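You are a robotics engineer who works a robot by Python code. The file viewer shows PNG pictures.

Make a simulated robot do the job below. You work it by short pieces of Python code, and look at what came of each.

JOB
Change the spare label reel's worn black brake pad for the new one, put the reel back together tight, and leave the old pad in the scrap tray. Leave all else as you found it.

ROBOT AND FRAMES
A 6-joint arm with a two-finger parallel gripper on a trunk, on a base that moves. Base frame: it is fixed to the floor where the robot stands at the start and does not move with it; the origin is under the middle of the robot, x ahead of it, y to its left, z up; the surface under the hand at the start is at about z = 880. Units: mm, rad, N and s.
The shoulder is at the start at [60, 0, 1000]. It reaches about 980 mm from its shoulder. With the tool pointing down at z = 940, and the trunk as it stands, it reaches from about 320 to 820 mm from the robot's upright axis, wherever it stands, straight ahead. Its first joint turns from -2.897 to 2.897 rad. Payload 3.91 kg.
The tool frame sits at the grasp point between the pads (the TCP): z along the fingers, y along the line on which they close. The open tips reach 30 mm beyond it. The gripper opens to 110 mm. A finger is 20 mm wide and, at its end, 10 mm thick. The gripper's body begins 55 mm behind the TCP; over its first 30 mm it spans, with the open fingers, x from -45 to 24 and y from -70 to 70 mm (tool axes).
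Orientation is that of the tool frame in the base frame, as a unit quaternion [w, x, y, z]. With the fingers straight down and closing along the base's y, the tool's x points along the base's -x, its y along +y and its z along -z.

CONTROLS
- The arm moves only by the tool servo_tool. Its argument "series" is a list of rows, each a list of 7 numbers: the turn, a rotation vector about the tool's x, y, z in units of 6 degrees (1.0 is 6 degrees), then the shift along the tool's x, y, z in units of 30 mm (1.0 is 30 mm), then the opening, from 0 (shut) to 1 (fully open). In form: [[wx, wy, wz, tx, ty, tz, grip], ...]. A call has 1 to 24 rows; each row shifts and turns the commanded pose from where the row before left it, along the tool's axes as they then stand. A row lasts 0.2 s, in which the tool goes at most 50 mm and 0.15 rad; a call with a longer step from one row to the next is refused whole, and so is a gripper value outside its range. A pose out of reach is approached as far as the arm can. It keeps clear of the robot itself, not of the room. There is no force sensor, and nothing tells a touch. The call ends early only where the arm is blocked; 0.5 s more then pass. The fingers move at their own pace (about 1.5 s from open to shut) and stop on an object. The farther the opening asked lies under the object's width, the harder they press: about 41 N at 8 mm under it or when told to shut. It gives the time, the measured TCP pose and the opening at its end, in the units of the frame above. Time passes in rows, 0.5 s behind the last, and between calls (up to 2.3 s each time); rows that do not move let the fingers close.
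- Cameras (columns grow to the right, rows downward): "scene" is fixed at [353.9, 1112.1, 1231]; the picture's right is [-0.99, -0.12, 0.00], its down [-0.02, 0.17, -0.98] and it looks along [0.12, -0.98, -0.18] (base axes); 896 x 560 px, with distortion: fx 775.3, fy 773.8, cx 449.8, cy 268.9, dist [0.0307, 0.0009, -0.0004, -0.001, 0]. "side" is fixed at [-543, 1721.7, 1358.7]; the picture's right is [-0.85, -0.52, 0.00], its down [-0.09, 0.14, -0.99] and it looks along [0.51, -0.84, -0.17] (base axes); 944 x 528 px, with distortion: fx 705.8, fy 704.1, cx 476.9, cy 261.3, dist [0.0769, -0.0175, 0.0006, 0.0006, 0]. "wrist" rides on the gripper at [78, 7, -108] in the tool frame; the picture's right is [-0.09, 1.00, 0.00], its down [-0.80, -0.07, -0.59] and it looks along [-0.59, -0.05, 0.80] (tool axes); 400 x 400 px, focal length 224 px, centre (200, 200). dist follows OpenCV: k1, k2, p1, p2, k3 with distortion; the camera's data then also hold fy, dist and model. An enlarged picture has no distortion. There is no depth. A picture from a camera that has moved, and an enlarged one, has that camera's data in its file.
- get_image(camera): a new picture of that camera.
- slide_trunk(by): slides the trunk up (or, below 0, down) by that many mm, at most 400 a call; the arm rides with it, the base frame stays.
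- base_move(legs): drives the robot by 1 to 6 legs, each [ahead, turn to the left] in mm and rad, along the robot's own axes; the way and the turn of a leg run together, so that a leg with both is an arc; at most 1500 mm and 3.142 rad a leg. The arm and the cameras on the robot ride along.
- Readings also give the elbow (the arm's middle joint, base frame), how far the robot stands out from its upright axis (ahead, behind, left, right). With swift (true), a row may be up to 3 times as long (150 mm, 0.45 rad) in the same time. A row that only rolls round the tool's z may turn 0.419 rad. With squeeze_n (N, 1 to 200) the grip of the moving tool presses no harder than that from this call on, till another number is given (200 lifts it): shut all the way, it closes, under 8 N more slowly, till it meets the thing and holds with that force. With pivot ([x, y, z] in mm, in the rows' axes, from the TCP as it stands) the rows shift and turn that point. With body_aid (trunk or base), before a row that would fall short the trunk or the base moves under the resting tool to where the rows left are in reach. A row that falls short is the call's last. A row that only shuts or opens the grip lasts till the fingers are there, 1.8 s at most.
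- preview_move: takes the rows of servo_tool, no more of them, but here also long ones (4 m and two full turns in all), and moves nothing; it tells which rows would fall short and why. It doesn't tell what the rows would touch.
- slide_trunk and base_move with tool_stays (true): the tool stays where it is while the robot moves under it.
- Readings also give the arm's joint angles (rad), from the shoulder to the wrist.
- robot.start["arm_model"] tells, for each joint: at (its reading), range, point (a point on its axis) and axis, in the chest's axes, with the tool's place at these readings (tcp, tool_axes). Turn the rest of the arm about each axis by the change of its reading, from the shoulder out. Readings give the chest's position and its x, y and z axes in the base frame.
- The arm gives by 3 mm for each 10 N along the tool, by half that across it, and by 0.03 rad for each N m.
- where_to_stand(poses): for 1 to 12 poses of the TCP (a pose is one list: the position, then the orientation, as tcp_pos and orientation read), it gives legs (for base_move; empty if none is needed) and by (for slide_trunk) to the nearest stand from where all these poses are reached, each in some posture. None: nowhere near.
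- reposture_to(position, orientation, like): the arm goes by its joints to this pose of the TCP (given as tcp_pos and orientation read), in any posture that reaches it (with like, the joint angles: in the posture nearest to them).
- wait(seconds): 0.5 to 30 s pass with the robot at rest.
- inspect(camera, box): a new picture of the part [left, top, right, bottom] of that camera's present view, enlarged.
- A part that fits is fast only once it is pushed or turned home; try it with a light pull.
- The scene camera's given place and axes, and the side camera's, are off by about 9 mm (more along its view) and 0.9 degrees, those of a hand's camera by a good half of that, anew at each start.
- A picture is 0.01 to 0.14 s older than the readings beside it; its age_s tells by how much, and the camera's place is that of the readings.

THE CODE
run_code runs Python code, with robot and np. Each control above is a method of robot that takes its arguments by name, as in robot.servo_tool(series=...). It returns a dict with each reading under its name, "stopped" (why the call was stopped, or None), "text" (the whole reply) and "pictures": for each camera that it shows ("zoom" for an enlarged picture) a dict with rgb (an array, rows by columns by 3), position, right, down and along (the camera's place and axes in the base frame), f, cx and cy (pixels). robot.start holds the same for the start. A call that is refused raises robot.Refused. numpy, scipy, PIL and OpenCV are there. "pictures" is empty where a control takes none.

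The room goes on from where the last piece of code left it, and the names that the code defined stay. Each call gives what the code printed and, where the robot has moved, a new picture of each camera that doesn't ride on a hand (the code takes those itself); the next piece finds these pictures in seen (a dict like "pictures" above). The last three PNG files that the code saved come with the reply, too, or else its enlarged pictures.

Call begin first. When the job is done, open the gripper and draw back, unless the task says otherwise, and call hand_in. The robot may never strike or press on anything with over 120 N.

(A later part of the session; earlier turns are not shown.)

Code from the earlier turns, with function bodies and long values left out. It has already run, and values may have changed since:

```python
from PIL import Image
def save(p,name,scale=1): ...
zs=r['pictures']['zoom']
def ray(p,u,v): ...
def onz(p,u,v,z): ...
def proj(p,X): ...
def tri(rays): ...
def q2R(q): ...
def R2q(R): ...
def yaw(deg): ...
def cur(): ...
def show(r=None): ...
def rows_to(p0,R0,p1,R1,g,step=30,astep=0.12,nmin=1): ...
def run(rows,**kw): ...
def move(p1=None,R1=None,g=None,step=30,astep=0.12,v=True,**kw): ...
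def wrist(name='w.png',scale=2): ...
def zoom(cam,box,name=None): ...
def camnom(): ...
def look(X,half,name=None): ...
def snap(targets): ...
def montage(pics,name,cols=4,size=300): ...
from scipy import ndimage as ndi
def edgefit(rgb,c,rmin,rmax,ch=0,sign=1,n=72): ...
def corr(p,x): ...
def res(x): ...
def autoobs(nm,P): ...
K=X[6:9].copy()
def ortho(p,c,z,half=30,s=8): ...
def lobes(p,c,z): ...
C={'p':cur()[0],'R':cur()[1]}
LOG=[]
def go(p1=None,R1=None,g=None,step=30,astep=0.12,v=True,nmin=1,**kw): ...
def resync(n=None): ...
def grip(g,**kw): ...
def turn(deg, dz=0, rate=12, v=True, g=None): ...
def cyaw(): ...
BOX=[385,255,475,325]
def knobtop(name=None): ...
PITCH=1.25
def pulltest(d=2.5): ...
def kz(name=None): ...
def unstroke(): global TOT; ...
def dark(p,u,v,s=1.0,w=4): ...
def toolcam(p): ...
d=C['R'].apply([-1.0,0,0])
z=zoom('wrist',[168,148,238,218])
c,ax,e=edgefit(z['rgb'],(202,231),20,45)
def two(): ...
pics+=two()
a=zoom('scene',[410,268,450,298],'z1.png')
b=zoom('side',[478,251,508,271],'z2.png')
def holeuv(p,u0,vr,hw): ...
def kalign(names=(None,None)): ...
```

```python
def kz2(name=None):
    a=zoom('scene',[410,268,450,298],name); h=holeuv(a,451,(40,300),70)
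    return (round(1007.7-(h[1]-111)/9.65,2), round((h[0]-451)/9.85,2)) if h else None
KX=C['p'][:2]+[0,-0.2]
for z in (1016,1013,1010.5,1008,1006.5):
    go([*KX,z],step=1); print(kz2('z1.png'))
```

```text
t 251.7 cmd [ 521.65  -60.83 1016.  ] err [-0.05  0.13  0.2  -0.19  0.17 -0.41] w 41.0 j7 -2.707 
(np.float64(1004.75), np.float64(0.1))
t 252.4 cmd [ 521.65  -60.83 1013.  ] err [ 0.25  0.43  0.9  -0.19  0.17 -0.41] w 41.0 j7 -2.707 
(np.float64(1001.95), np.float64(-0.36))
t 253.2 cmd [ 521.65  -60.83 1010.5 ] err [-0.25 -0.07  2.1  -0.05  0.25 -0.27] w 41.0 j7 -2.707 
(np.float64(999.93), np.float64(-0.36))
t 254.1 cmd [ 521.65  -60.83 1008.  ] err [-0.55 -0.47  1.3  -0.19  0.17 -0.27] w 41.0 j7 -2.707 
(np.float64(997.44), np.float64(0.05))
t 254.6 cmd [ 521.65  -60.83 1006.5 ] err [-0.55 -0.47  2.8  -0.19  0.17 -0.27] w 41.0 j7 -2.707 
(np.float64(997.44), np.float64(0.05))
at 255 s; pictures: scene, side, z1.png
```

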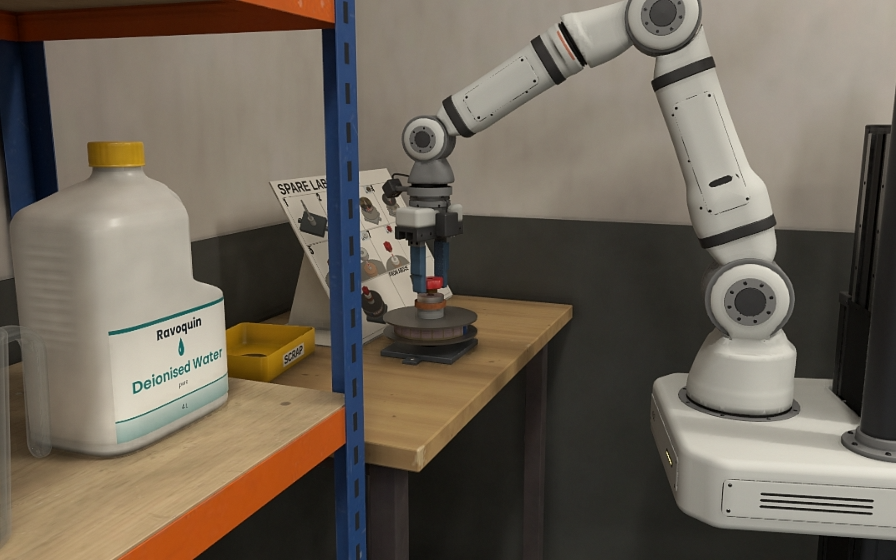

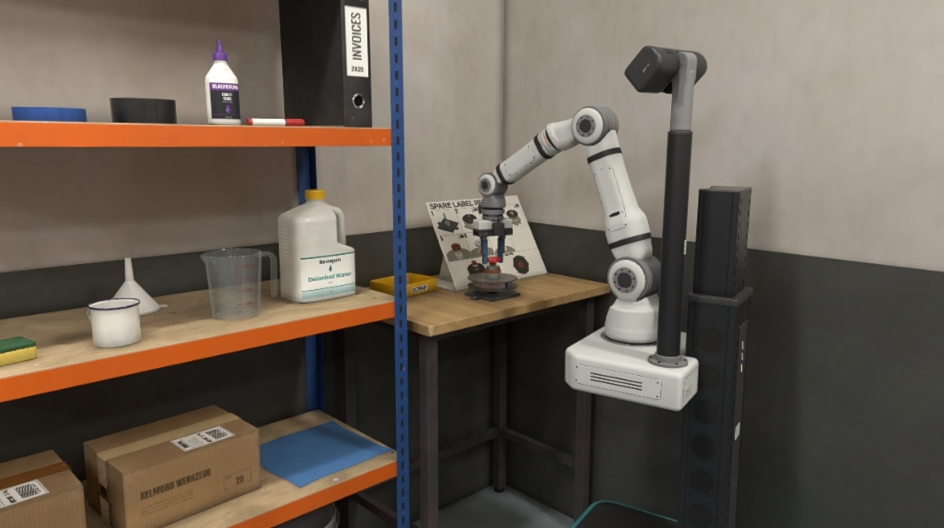

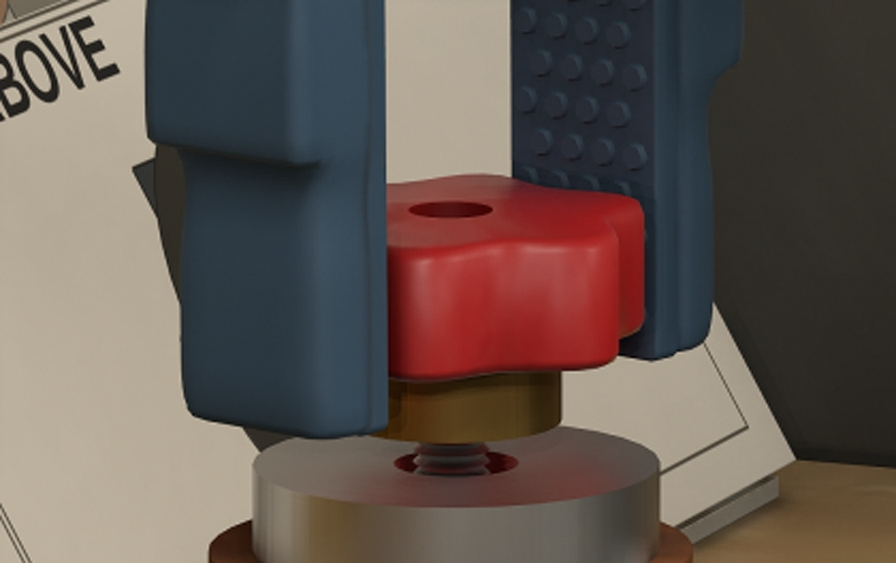

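```python
turn(-60,-0.2,rate=8); print(kz2())
turn(-120,-0.4,rate=10); print(kz2())
turn(-120,-0.4,rate=10); print(kz2('z1.png'))
IN=300
go(C['p']+[0,0,5],step=1.5); run([[0,0,0,0,0,0,0]]*2); print('pulled',kz2('z2.png'))
```

```text
t 256.7 cmd [ 521.65  -60.83 1006.3 ] yaw 88.0 err [-0.55 -0.57  2.8   0.09  0.24  0.22] w 41.0 j7 -1.67 
(np.float64(997.23), np.float64(0.0))
t 259.4 cmd [ 521.65  -60.83 1005.9 ] yaw -32.0 err [ 0.35 -1.47  2.1   0.08 -0.14  0.09] w 41.0 j7 0.426 
(np.float64(996.82), np.float64(0.0))
t 262.2 cmd [ 521.65  -60.83 1005.5 ] yaw -152.0 err [ 0.35 -1.47  2.1  -0.06 -0.25 -0.09] w 41.0 j7 2.522 
None
t 263.1 cmd [ 521.65  -60.83 1010.5 ] err [ 0.35 -1.47 -2.9   0.03 -0.11 -0.09] w 41.0 j7 2.52 
pulled None
at 264 s; pictures: scene, side, z1.png, z2.png
```

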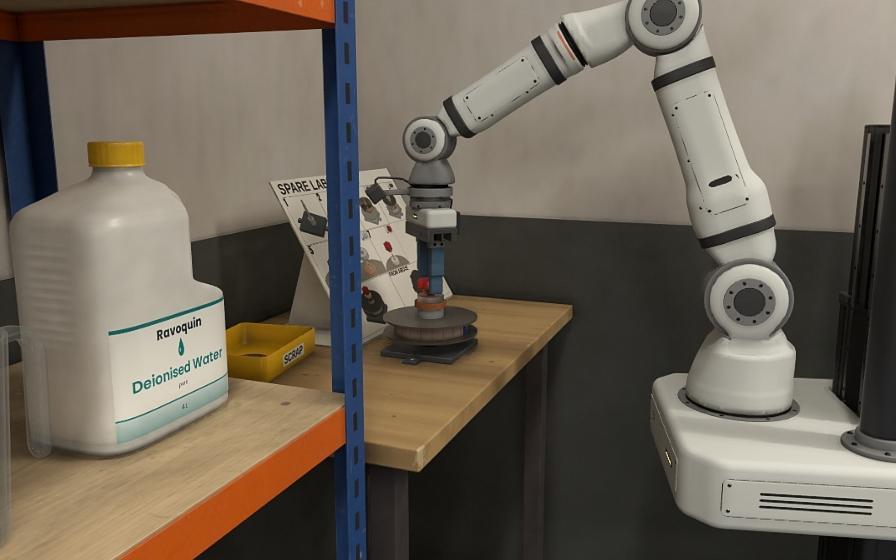

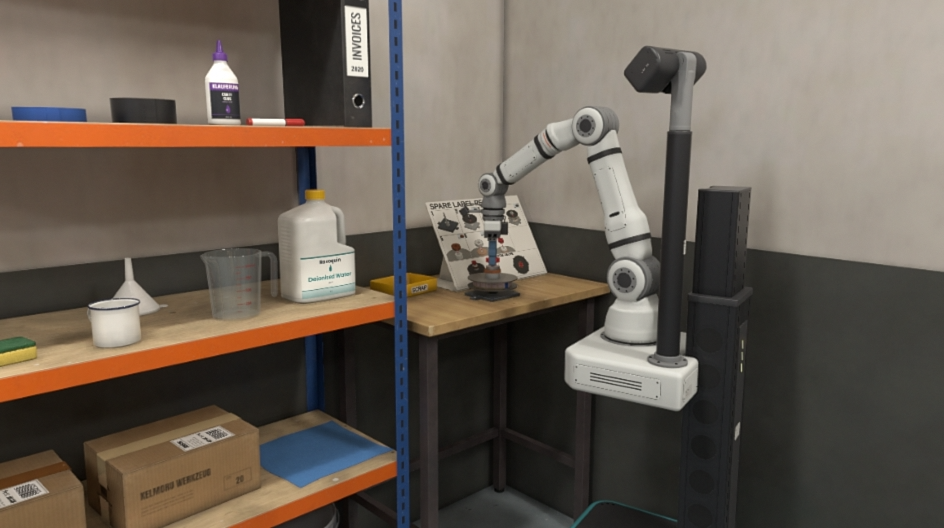

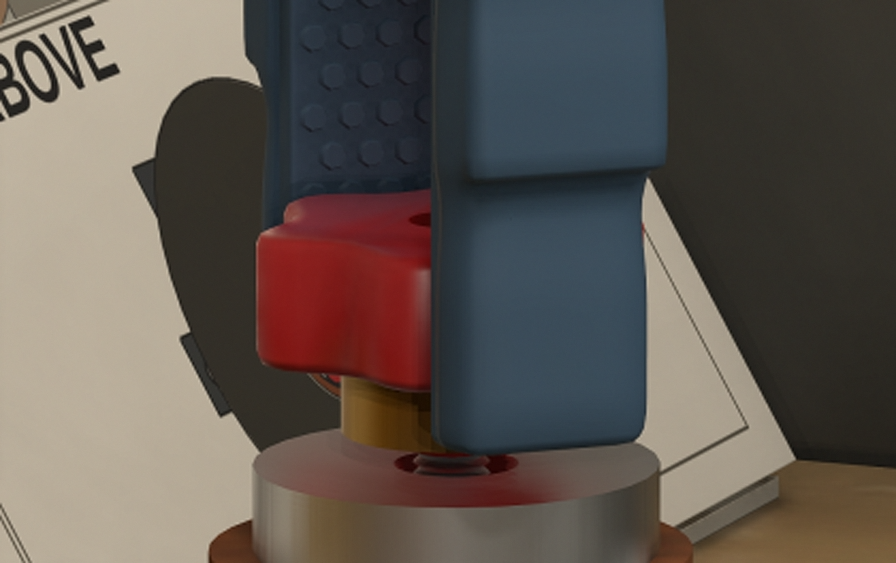

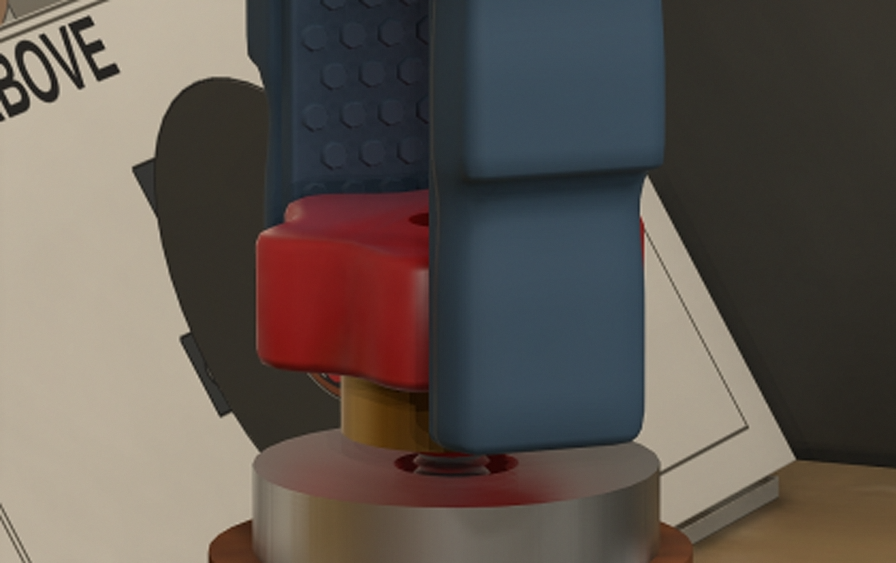

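```python
def regrip(back,zk):
    grip(0.52); LOG.clear()
    y1=cyaw()+back
    for k in range(3): LOG.append(turn(back/3,0,rate=22,v=False)[1])
    resync()
    go([K[0]+0.2,K[1],zk+12.4],yaw(y1),v=False)
    grip(0)
go(C['p']-[0,0,3])
for i in range(3):
    zk=997.44-IN/360*PITCH
    regrip(300,zk); print('z',kz2(),'exp',zk)
    turn(-180,-0.63,rate=12); print(kz2()); turn(-120,-0.42,rate=12); IN+=300
zoom('scene',BOX,'z1.png'); zoom('wrist',[168,148,238,218],'z2.png')
```

```text
t 264.0 cmd [ 521.65  -60.83 1007.5 ] err [ 0.35 -1.47  0.1  -0.06 -0.25 -0.09] w 41.0 j7 2.52 
grip w 56.8 err [-1.25 -0.57  0.6 ] [-0.06 -0.25 -0.09]
resync [-0.15 -1.    1.57  0.12 -0.1   0.14] 3
grip w 40.7 err [ 1.55 -0.27 -0.3 ] [-0.11  0.03  0.06]
z (np.float64(996.46), np.float64(0.0)) exp 996.3983333333334
t 275.3 cmd [ 521.15  -61.53 1008.17] yaw -32.0 err [ 1.15 -0.17  0.63  0.    0.    0.2 ] w 40.7 j7 0.426 
(np.float64(995.83), np.float64(0.05))
t 277.6 cmd [ 521.15  -61.53 1007.75] yaw -152.0 err [ 0.85 -0.17  0.65  0.    0.    0.02] w 40.7 j7 2.52 
grip w 56.7 err [-0.25  1.33  0.15] [0.   0.   0.02]
resync [-0.45  1.2   0.42 -0.04  0.18  0.  ] 3
grip w 40.5 err [-1.65  0.13  0.04] [-0.11  0.03 -0.16]
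z (np.float64(995.42), np.float64(0.0)) exp 995.3566666666667
t 288.7 cmd [ 521.15  -61.53 1007.13] yaw -32.0 err [ 0.65  0.43  0.27  0.08 -0.14  0.06] w 40.5 j7 0.421 
(np.float64(994.8), np.float64(0.05))
t 291.1 cmd [ 521.15  -61.53 1006.71] yaw -152.0 err [ 0.25  0.53  0.29 -0.22 -0.06 -0.12] w 40.5 j7 2.527 
grip w 56.5 err [-0.65  0.43  1.79] [-0.22 -0.06 -0.12]
resync [ 0.62 -0.    0.66  0.15  0.07 -0.05] 3
grip w 40.6 err [ 0.45  0.13 -0.72] [-0.   -0.    0.06]
z (np.float64(994.33), np.float64(0.05)) exp 994.315
t 302.6 cmd [ 521.15  -61.53 1006.09] yaw -32.0 err [-0.75 -0.47  0.21  0.    0.   -0.05] w 40.6 j7 0.428 
(np.float64(993.76), np.float64(0.0))
t 305.0 cmd [ 521.15  -61.53 1005.67] yaw -152.0 err [-0.65 -0.47  0.23  0.    0.   -0.23] w 40.6 j7 2.524
at 305 s; pictures: scene, side, z1.png, z2.png
```

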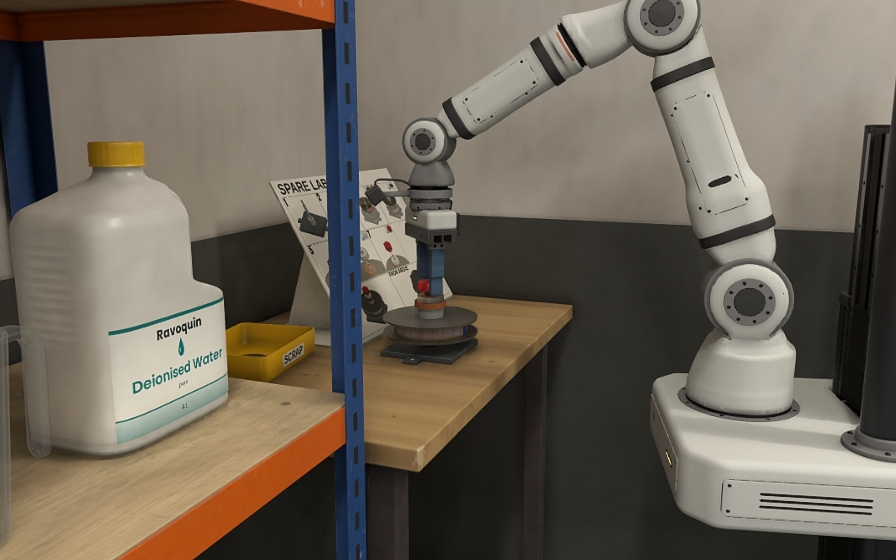

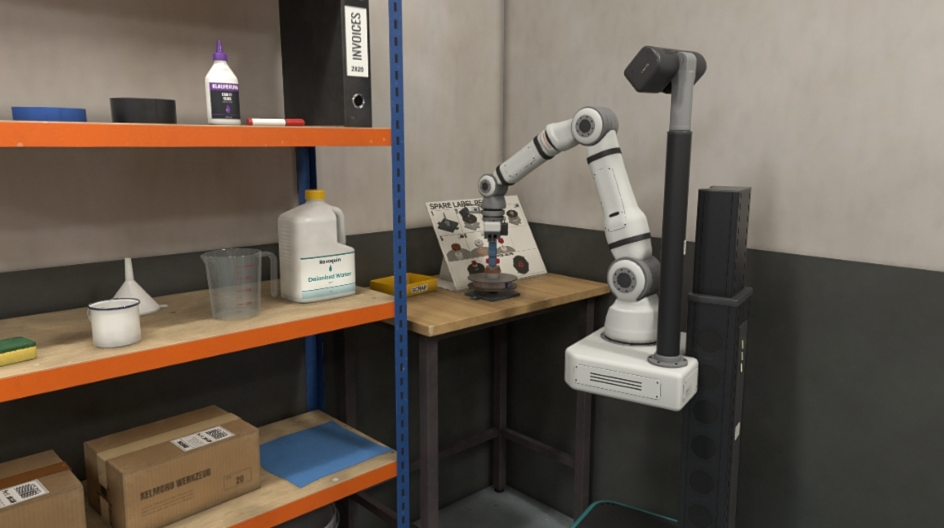

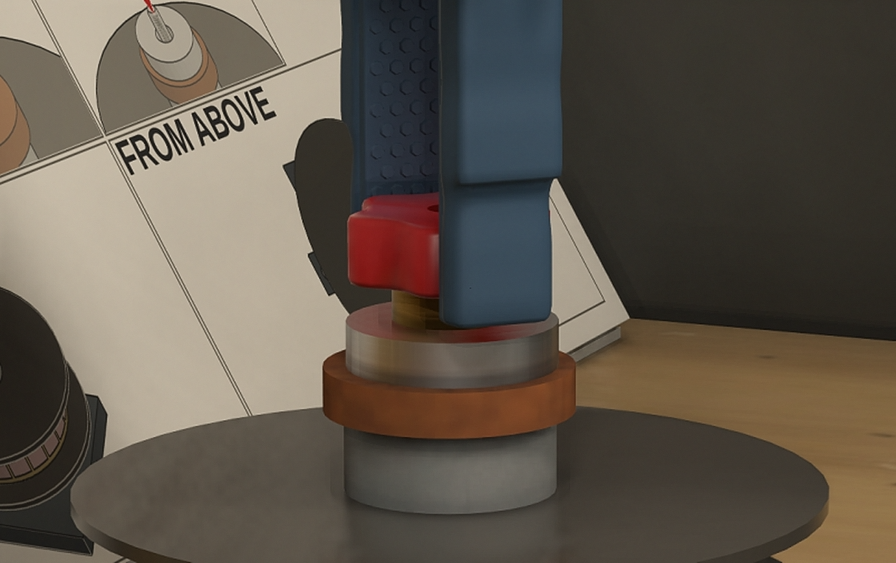

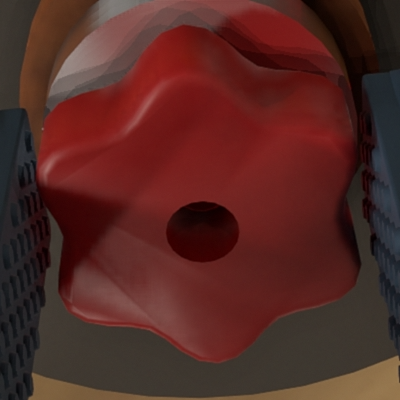

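```python
def slip(name=None):
    z=zoom('wrist',[168,148,238,218],name); q=toolcam(z)
    c,ax,e=edgefit(z['rgb'],(202,231),20,45); P=onz(q,*c,12.4)
    a=z['rgb'].astype(float); m=((a[...,0]>2.2*a[...,1])&(a[...,0]>40)).astype(float)
    th=np.radians(np.arange(120,240.1,1)); rs=np.arange(10,23,0.05); rr=[]
    for t in th:
        pts=P+np.stack([rs*np.cos(t),rs*np.sin(t),np.full(rs.shape,0.6)],1); uv=proj(q,pts)-.5
        v=ndi.map_coordinates(m,[uv[:,1],uv[:,0]],order=1); rr.append(10+v.sum()*0.05)
    rr=np.array(rr)[:-1]; an=np.degrees(np.angle(((rr-rr.mean())*np.exp(6j*th[:-1])).sum())/6)
    return round(an,1),z
zk=997.44-IN/360*PITCH
regrip(300,zk); print(kz2(),slip()[0])
for stp in [40,40,20,20,20,20,20,20,20]:
    r,e=turn(-stp,-stp/360*PITCH,rate=5,v=False); IN+=stp
    s,z=slip('z2.png'); print(IN,'yaw',round(cyaw()),'twist',round(e[5],2),'w',r['width'],'slip',s,kz2('z1.png'),r['stopped'])
    if abs(e[5])>0.9 or abs(s)>6 or r['stopped']: break
```

```text
grip w 56.5 err [-0.75 -0.17  1.63] [ 0.    0.   -0.23]
resync [-0.88 -0.4   1.37 -0.01 -0.18 -0.03] 3
grip w 40.9 err [ 1.15 -0.27  1.03] [-0.14 -0.08 -0.16]
(np.float64(993.35), np.float64(0.0)) 4.9
1240 yaw 108 twist -0.18 w 40.9 slip -3.5 (np.float64(993.24), np.float64(0.0)) None
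1280 yaw 68 twist -0.02 w 40.9 slip -0.2 (np.float64(993.09), np.float64(0.0)) None
1300 yaw 48 twist -0.1 w 40.9 slip 0.2 (np.float64(992.98), np.float64(-0.05)) None
1320 yaw 28 twist -0.09 w 40.9 slip 0.0 None None
1340 yaw 8 twist -0.09 w 40.9 slip -0.0 None None
1360 yaw -12 twist -0.06 w 40.9 slip 0.1 None None
1380 yaw -32 twist -0.05 w 40.9 slip 0.1 (np.float64(992.73), np.float64(0.0)) None
1400 yaw -52 twist 0.05 w 40.9 slip 0.0 (np.float64(992.73), np.float64(0.0)) None
1420 yaw -72 twist -0.02 w 40.9 slip 0.2 (np.float64(992.67), np.float64(0.0)) None
at 324 s; pictures: scene, side, z2.png, z1.png
```

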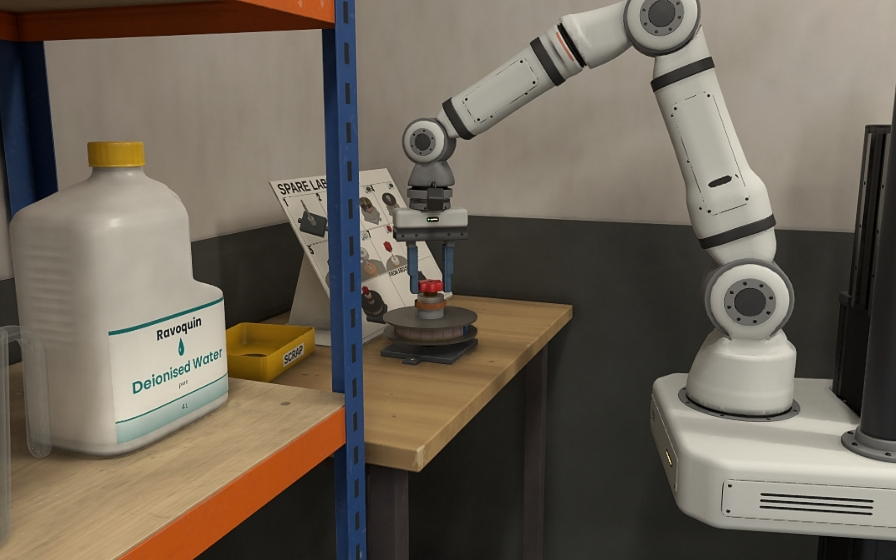

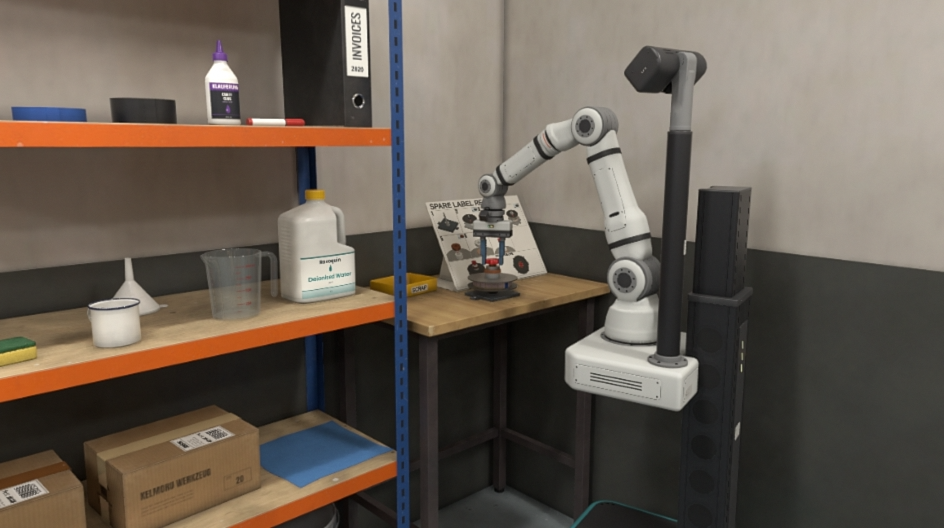

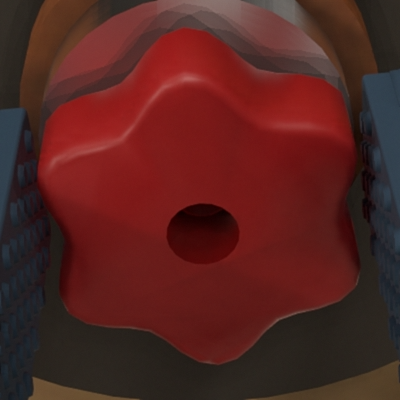

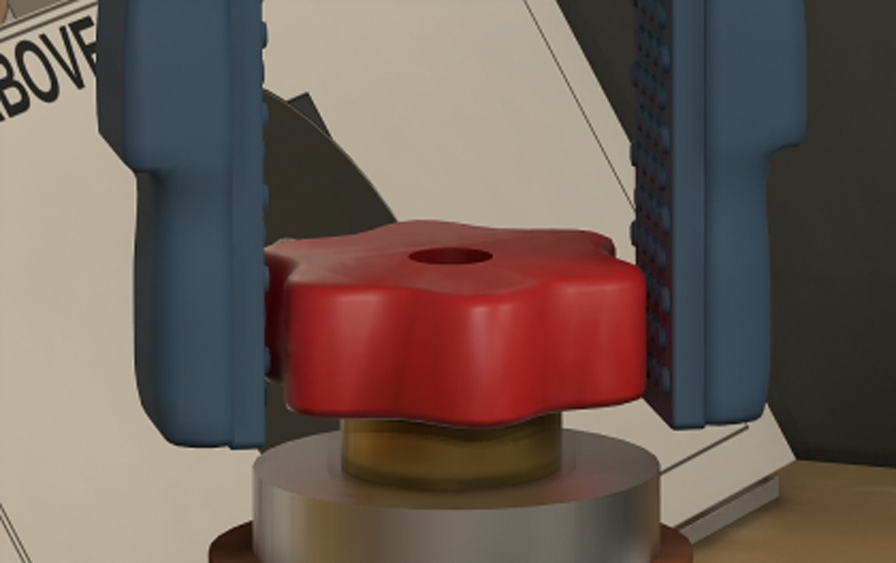

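```python
for i in range(9):
    stp=8
    r,e=turn(-stp,-stp/360*PITCH,rate=3,v=False); IN+=stp
    s,z=slip('z2.png'); print(IN,'yaw',round(cyaw()),'twist',round(e[5],2),'j7',r['joint angles'][-1],'w',r['width'],'slip',s,kz2('z1.png'),r['stopped'])
    if abs(e[5])>1.2 or abs(s)>5 or r['stopped']: break
```

```text
1428 yaw -80 twist 0.23 j7 1.26 w 40.9 slip 0.2 (np.float64(992.62), np.float64(0.0)) None
1436 yaw -88 twist 0.43 j7 1.396 w 40.9 slip 0.2 (np.float64(992.57), np.float64(0.0)) None
1444 yaw -96 twist 0.25 j7 1.538 w 40.9 slip 0.3 (np.float64(992.52), np.float64(-0.05)) None
1452 yaw -104 twist 0.35 j7 1.676 w 40.9 slip 0.2 (np.float64(992.47), np.float64(0.0)) None
1460 yaw -112 twist 0.24 j7 1.815 w 40.9 slip 0.2 (np.float64(992.47), np.float64(0.0)) None
1468 yaw -120 twist 0.51 j7 1.951 w 40.9 slip 0.1 (np.float64(992.47), np.float64(-0.05)) None
1476 yaw -128 twist 0.21 j7 2.093 w 40.9 slip 0.3 (np.float64(992.47), np.float64(0.0)) None
1484 yaw -136 twist 0.77 j7 2.225 w 40.9 slip 3.1 (np.float64(992.42), np.float64(0.05)) None
1492 yaw -144 twist 0.62 j7 2.368 w 40.9 slip 8.1 (np.float64(995.01), np.float64(-4.62)) None
at 332 s; pictures: scene, side, z2.png, z1.png
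```

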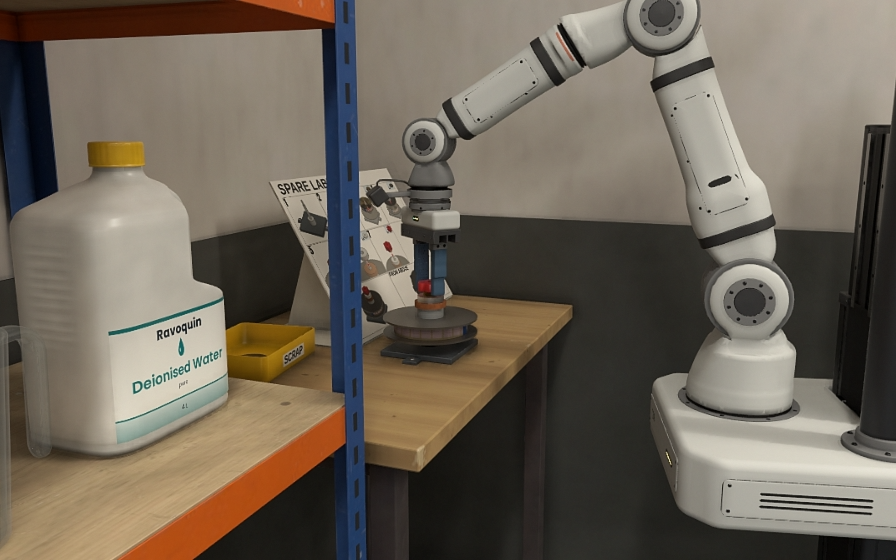

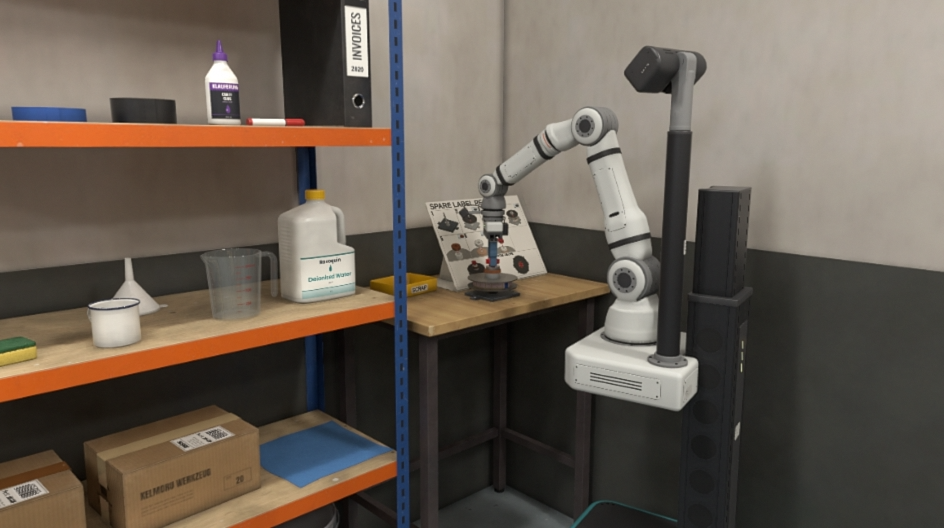

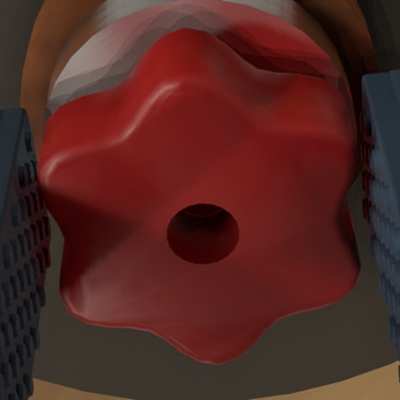

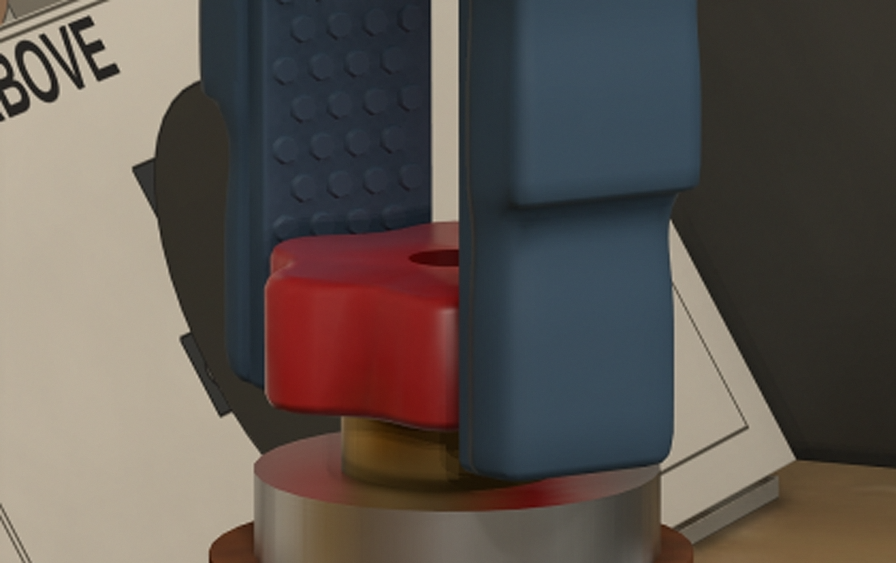

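```python
grip(0.52); LOG.clear()
LOG.append(turn(30,0,rate=15)[1]); LOG.append(turn(30,0,rate=15)[1])
zn=zoom('scene',[390,268,470,330])
A=zs['rgb'][80:480,280:620]; B=zn['rgb'][80:480,280:620]
Image.fromarray(np.hstack([A,B]).astype(np.uint8)).resize((1360,800),Image.LANCZOS).save('cmp.png')
print(kz2(),kz()); s,z=slip('z2.png'); print(s)
```

```text
grip w 57.0 err [-0.25  1.03 -0.26] [0. 0. 0.]
t 334.3 cmd [ 521.15  -61.53 1004.66] yaw -114.0 err [ 0.25 -0.97  0.74  0.16 -0.03  0.08] w 57.0 j7 1.854 
t 335.1 cmd [ 521.15  -61.53 1004.66] yaw -84.0 err [1.15 0.53 1.74 0.08 0.09 0.  ] w 57.0 j7 1.333 
(np.float64(992.42), np.float64(0.0)) 992.5100563815665
-0.4
at 335 s; pictures: scene, side, cmp.png, z2.png
```

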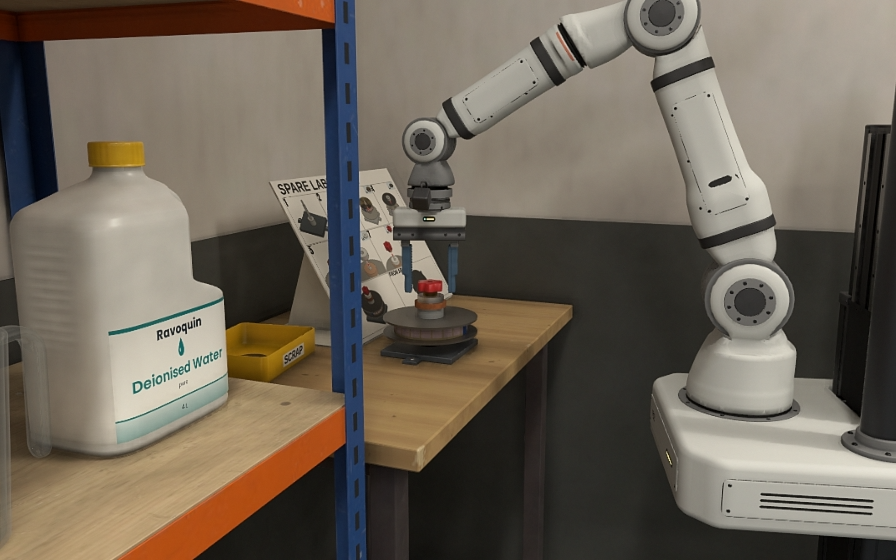

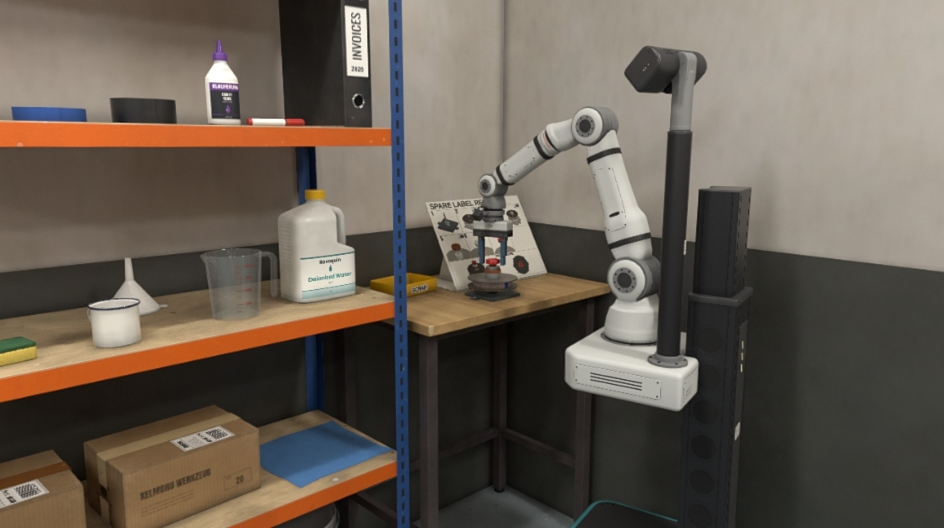

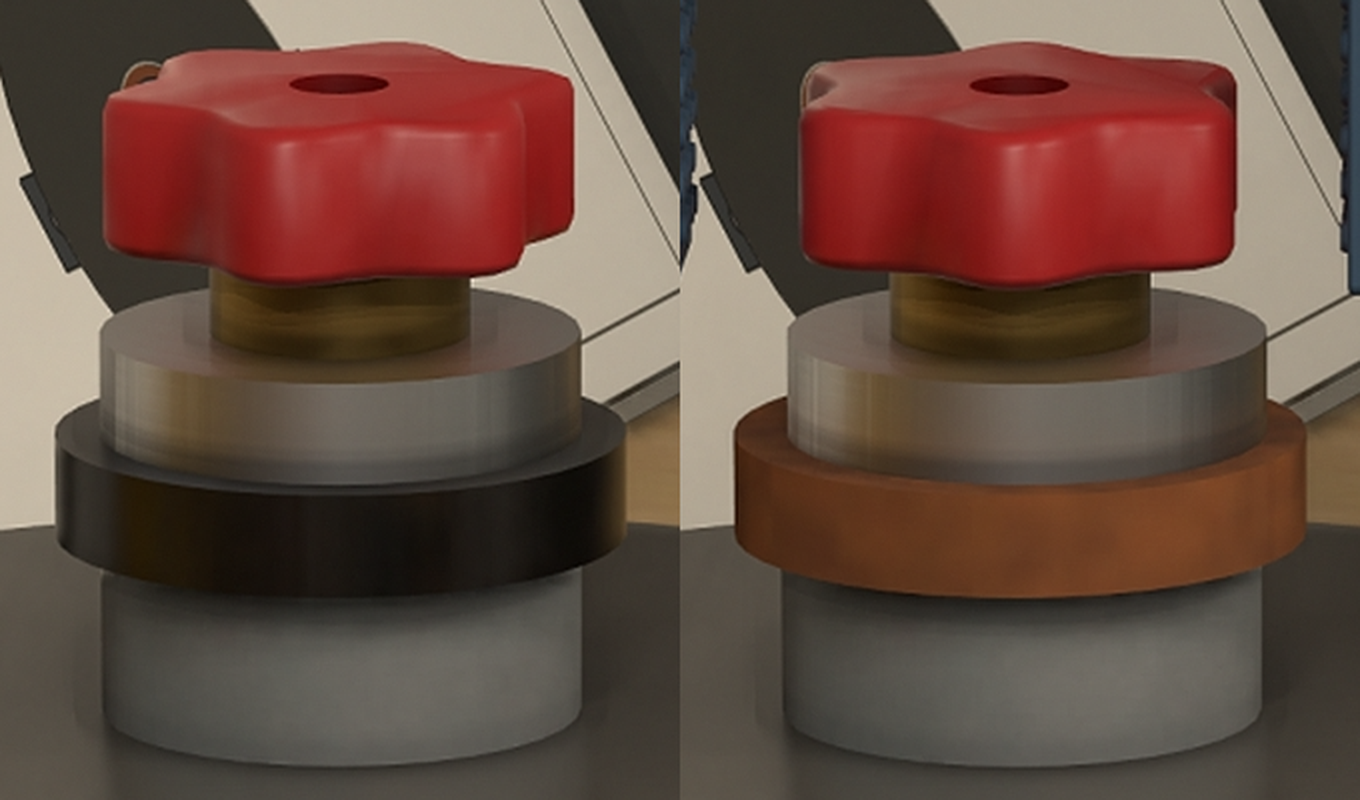

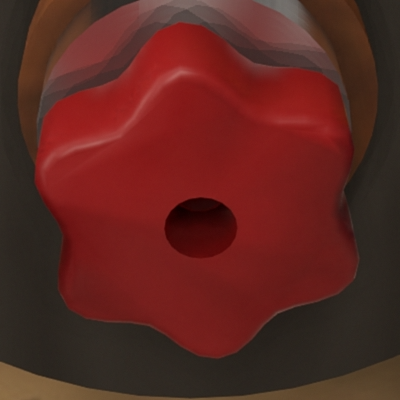

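```python
def slip(name=None):
    z=zoom('wrist',[168,148,238,218],name); q=toolcam(z)
    c,ax,e=edgefit(z['rgb'],(202,231),20,45); P=onz(q,*c,12.4)
    a=z['rgb'].astype(float); m=((a[...,0]>1.45*a[...,1])&(a[...,0]>40)).astype(float)
    th=np.radians(np.arange(150,210.1,1)); rs=np.arange(10,22,0.05); rr=[]
    for t in th:
        pts=P+np.stack([rs*np.cos(t),rs*np.sin(t),np.full(rs.shape,0.6)],1); uv=proj(q,pts)-.5
        v=ndi.map_coordinates(m,[uv[:,1],uv[:,0]],order=1); rr.append(10+v.sum()*0.05)
    rr=np.array(rr)[:-1]; an=np.degrees(np.angle(((rr-rr.mean())*np.exp(6j*th[:-1])).sum())/6)
    return round(an,1),z
resync(); go([K[0]+0.2,K[1],1004.8],yaw(-84),v=False)
turn(60,0,rate=15)
grip(0); s0=slip()[0]; print(s0)
tw=[]
for i in range(9):
    stp=6
    r,e=turn(-stp,-stp/360*PITCH,rate=2,v=False); IN+=stp
    s,z=slip('z2.png'); tw.append(e[5]); print(IN,'yaw',round(cyaw()),'twist',round(e[5],2),'w',r['width'],'slip',s,kz2('z1.png'),r['stopped'])
    if np.mean(tw[-2:])>1.25 or abs(s-s0)>4 or r['stopped']: break
```

```text
resync [ 0.7  -0.22  1.24  0.12  0.03  0.04] 2
t 336.9 cmd [ 521.15  -61.53 1004.8 ] yaw -24.0 err [-1.35  0.73 -0.1  -0.25 -0.06 -0.01] w 57.0 j7 0.291 
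grip w 40.5 err [-1.15  0.53 -0.4 ] [-0.11  0.02 -0.01]
-0.2
1498 yaw -30 twist 0.68 w 40.5 slip -0.3 (np.float64(992.42), np.float64(0.0)) None
1504 yaw -36 twist 0.36 w 40.5 slip -0.3 (np.float64(992.42), np.float64(0.05)) None
1510 yaw -42 twist 0.67 w 40.5 slip -0.2 (np.float64(992.42), np.float64(0.05)) None
1516 yaw -48 twist 0.35 w 40.5 slip -0.1 (np.float64(992.36), np.float64(0.05)) None
1522 yaw -54 twist 0.1 w 40.5 slip -0.4 (np.float64(992.36), np.float64(0.05)) None
1528 yaw -60 twist 0.41 w 40.5 slip -0.2 (np.float64(992.36), np.float64(0.05)) None
1534 yaw -66 twist 0.65 w 40.5 slip -0.3 (np.float64(992.36), np.float64(0.0)) None
1540 yaw -72 twist 0.64 w 40.5 slip -0.2 (np.float64(992.36), np.float64(0.05)) None
1546 yaw -78 twist 0.82 w 40.6 slip -0.6 (np.float64(992.31), np.float64(0.05)) None
at 347 s; pictures: scene, side, z2.png, z1.png
```

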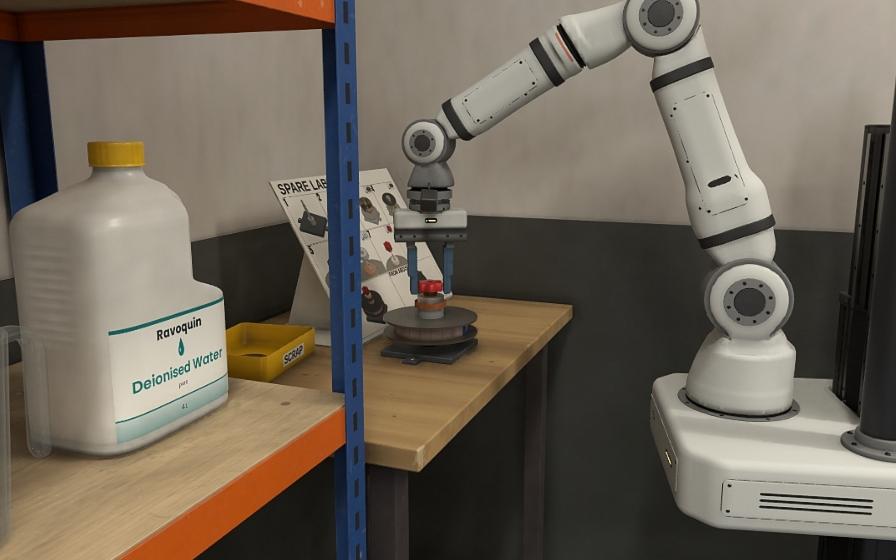

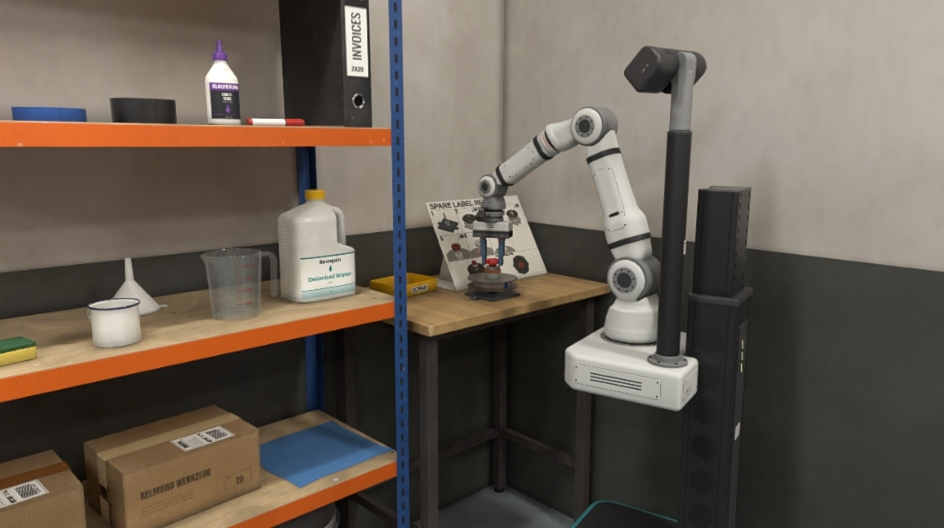

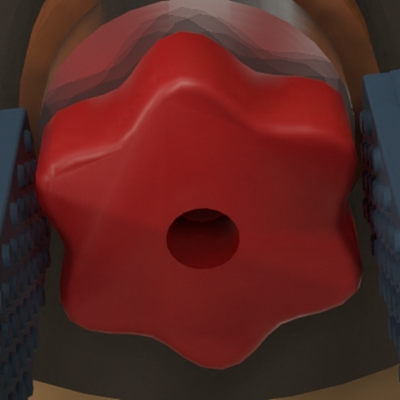

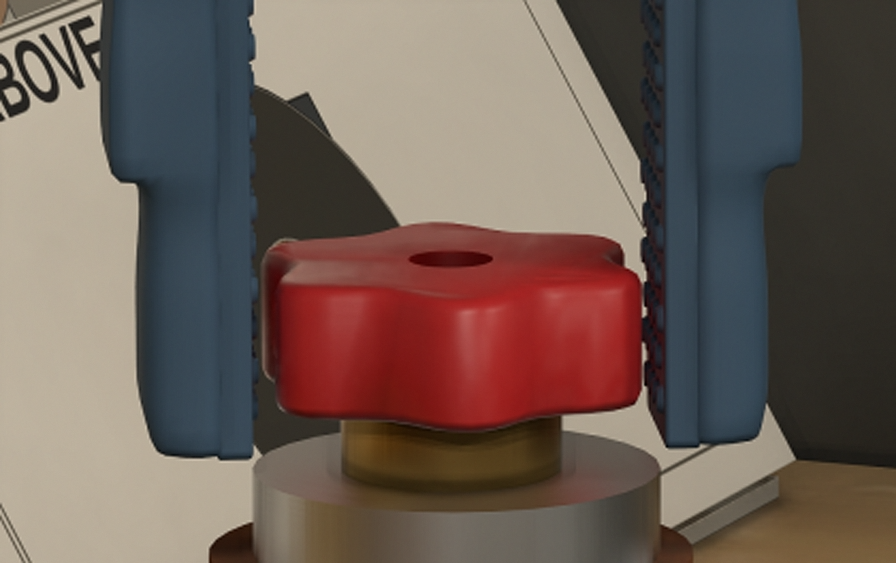

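```python
a=kz2(); go(C['p']+[0,0,3],step=1.5); run([[0,0,0,0,0,0,0]]*2); print('pull',a,kz2()); go(C['p']-[0,0,3],step=1.5)
grip(0.6)
go(C['p']+[0,0,30],step=8); go([K[0],K[1],1100]); grip(1.0)
go([600,40,1140],yaw(-82)); wrist('w1.png')
go([480,60,1150],yaw(-30)); go([405,120,1150],yaw(0))
robot.wait(seconds=2)
print(kz2(),kz())
zoom('scene',[220,255,500,430],'z1.png'); zoom('side',[365,190,560,330],'z2.png')
```

```text
t 347.9 cmd [ 521.15  -61.53 1007.61] err [-0.65  1.43 -3.61  0.06  0.25  0.75] w 40.5 j7 1.218 
pull (np.float64(992.31), np.float64(0.0)) (np.float64(992.31), np.float64(0.0))
t 349.0 cmd [ 521.15  -61.53 1004.61] err [-0.65  1.43 -0.61  0.06  0.25  0.66] w 40.5 j7 1.218 
grip w 65.8 err [-0.75  0.43  0.69] [-0.11  0.23 -0.39]
t 352.2 cmd [ 521.15  -61.53 1034.61] err [-1.35  0.53  0.49 -0.11  0.23 -0.39] w 65.8 j7 1.236 
t 353.2 cmd [ 520.95  -61.53 1100.  ] err [-0.25 -1.17 -0.6  -0.11  0.23 -0.39] w 65.8 j7 1.234 
grip w 110.0 err [-0.45 -1.17 -1.  ] [-0.11  0.23 -0.39]
t 356.1 cmd [ 600.   40. 1140.] err [-0.7  -0.3  -2.5  -0.42  0.21 -0.13] w 110.0 j7 1.511 
t 358.2 cmd [ 480.   60. 1150.] err [ 0.2   1.4   0.   -0.17 -0.19 -0.02] w 110.0 j7 0.672 
t 359.7 cmd [ 405.  120. 1150.] err [ 0.1  -0.4   1.2  -0.11 -0.11  0.11] w 110.0 j7 0.339 
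(np.float64(992.26), np.float64(0.1)) 992.3762935035535
at 362 s; pictures: scene, side, w1.png, z1.png, z2.png
```

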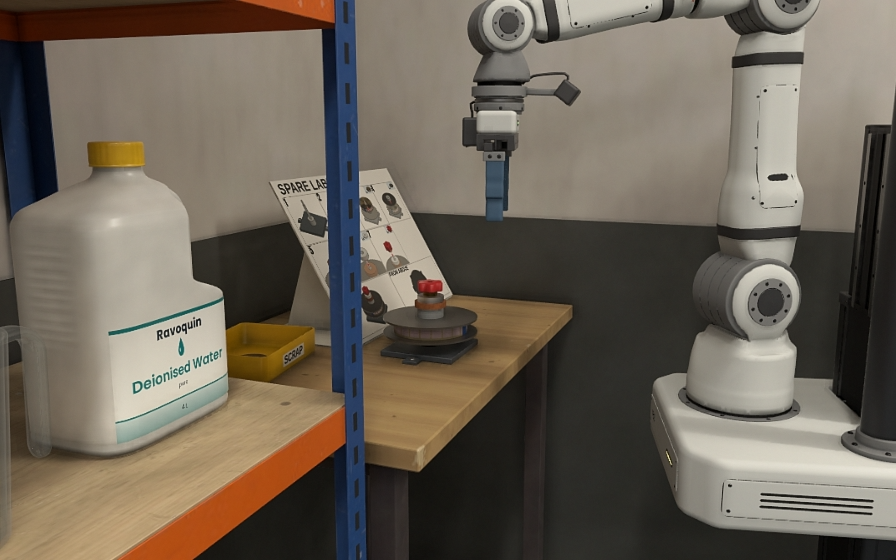

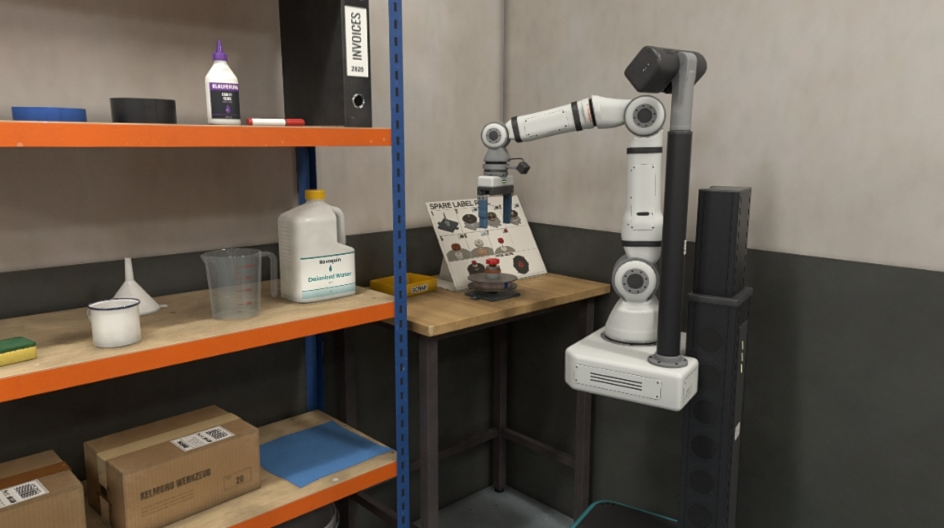

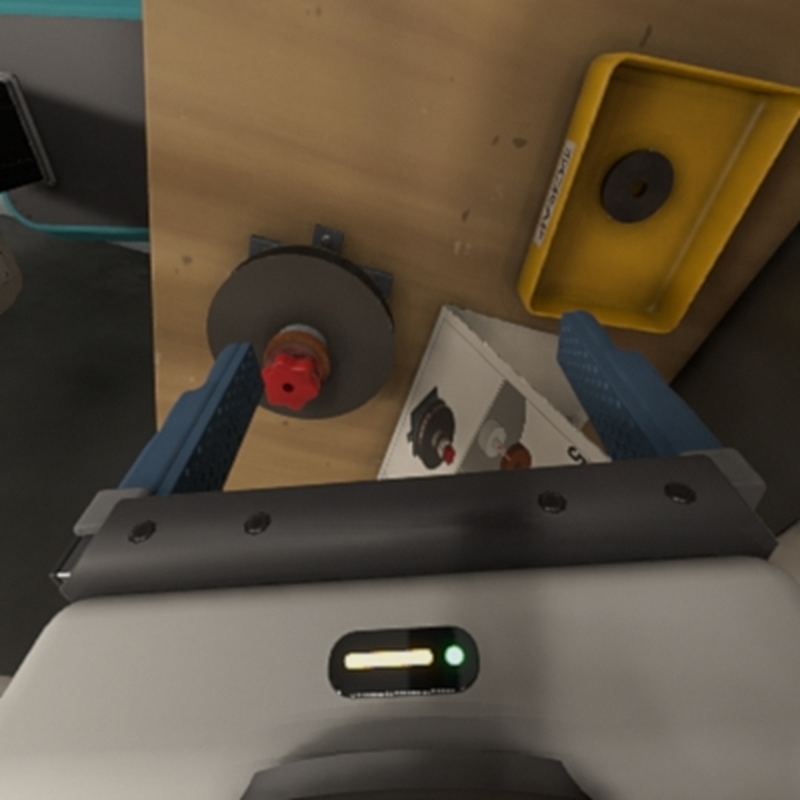

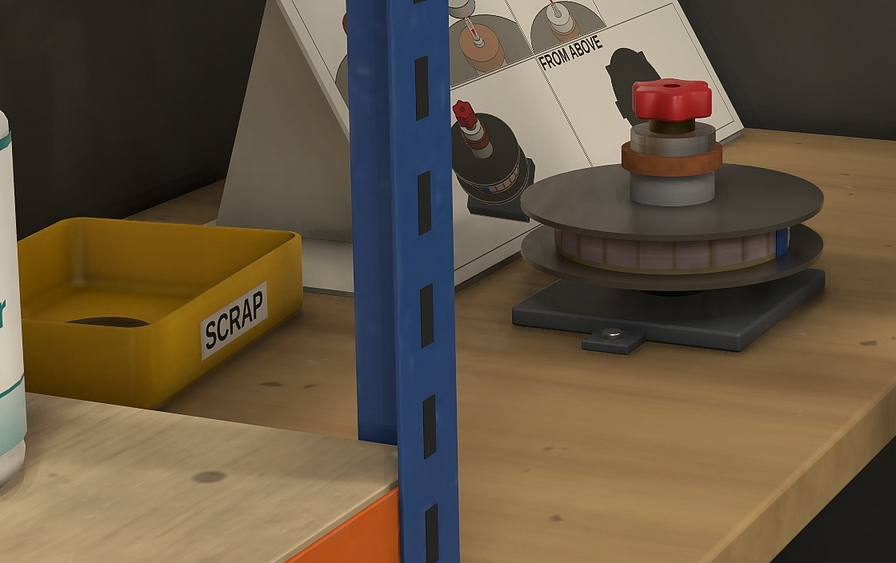

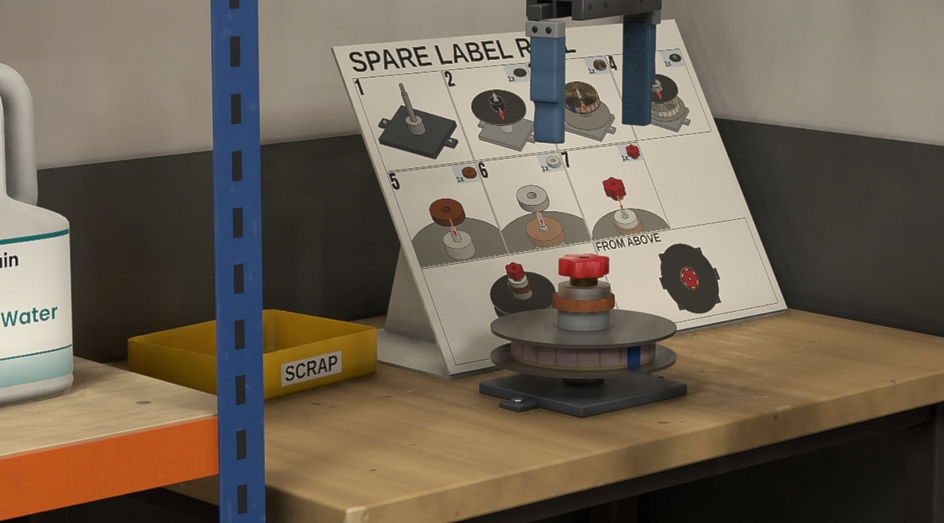

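Request:
hand_in()

```text
Handed in.
```

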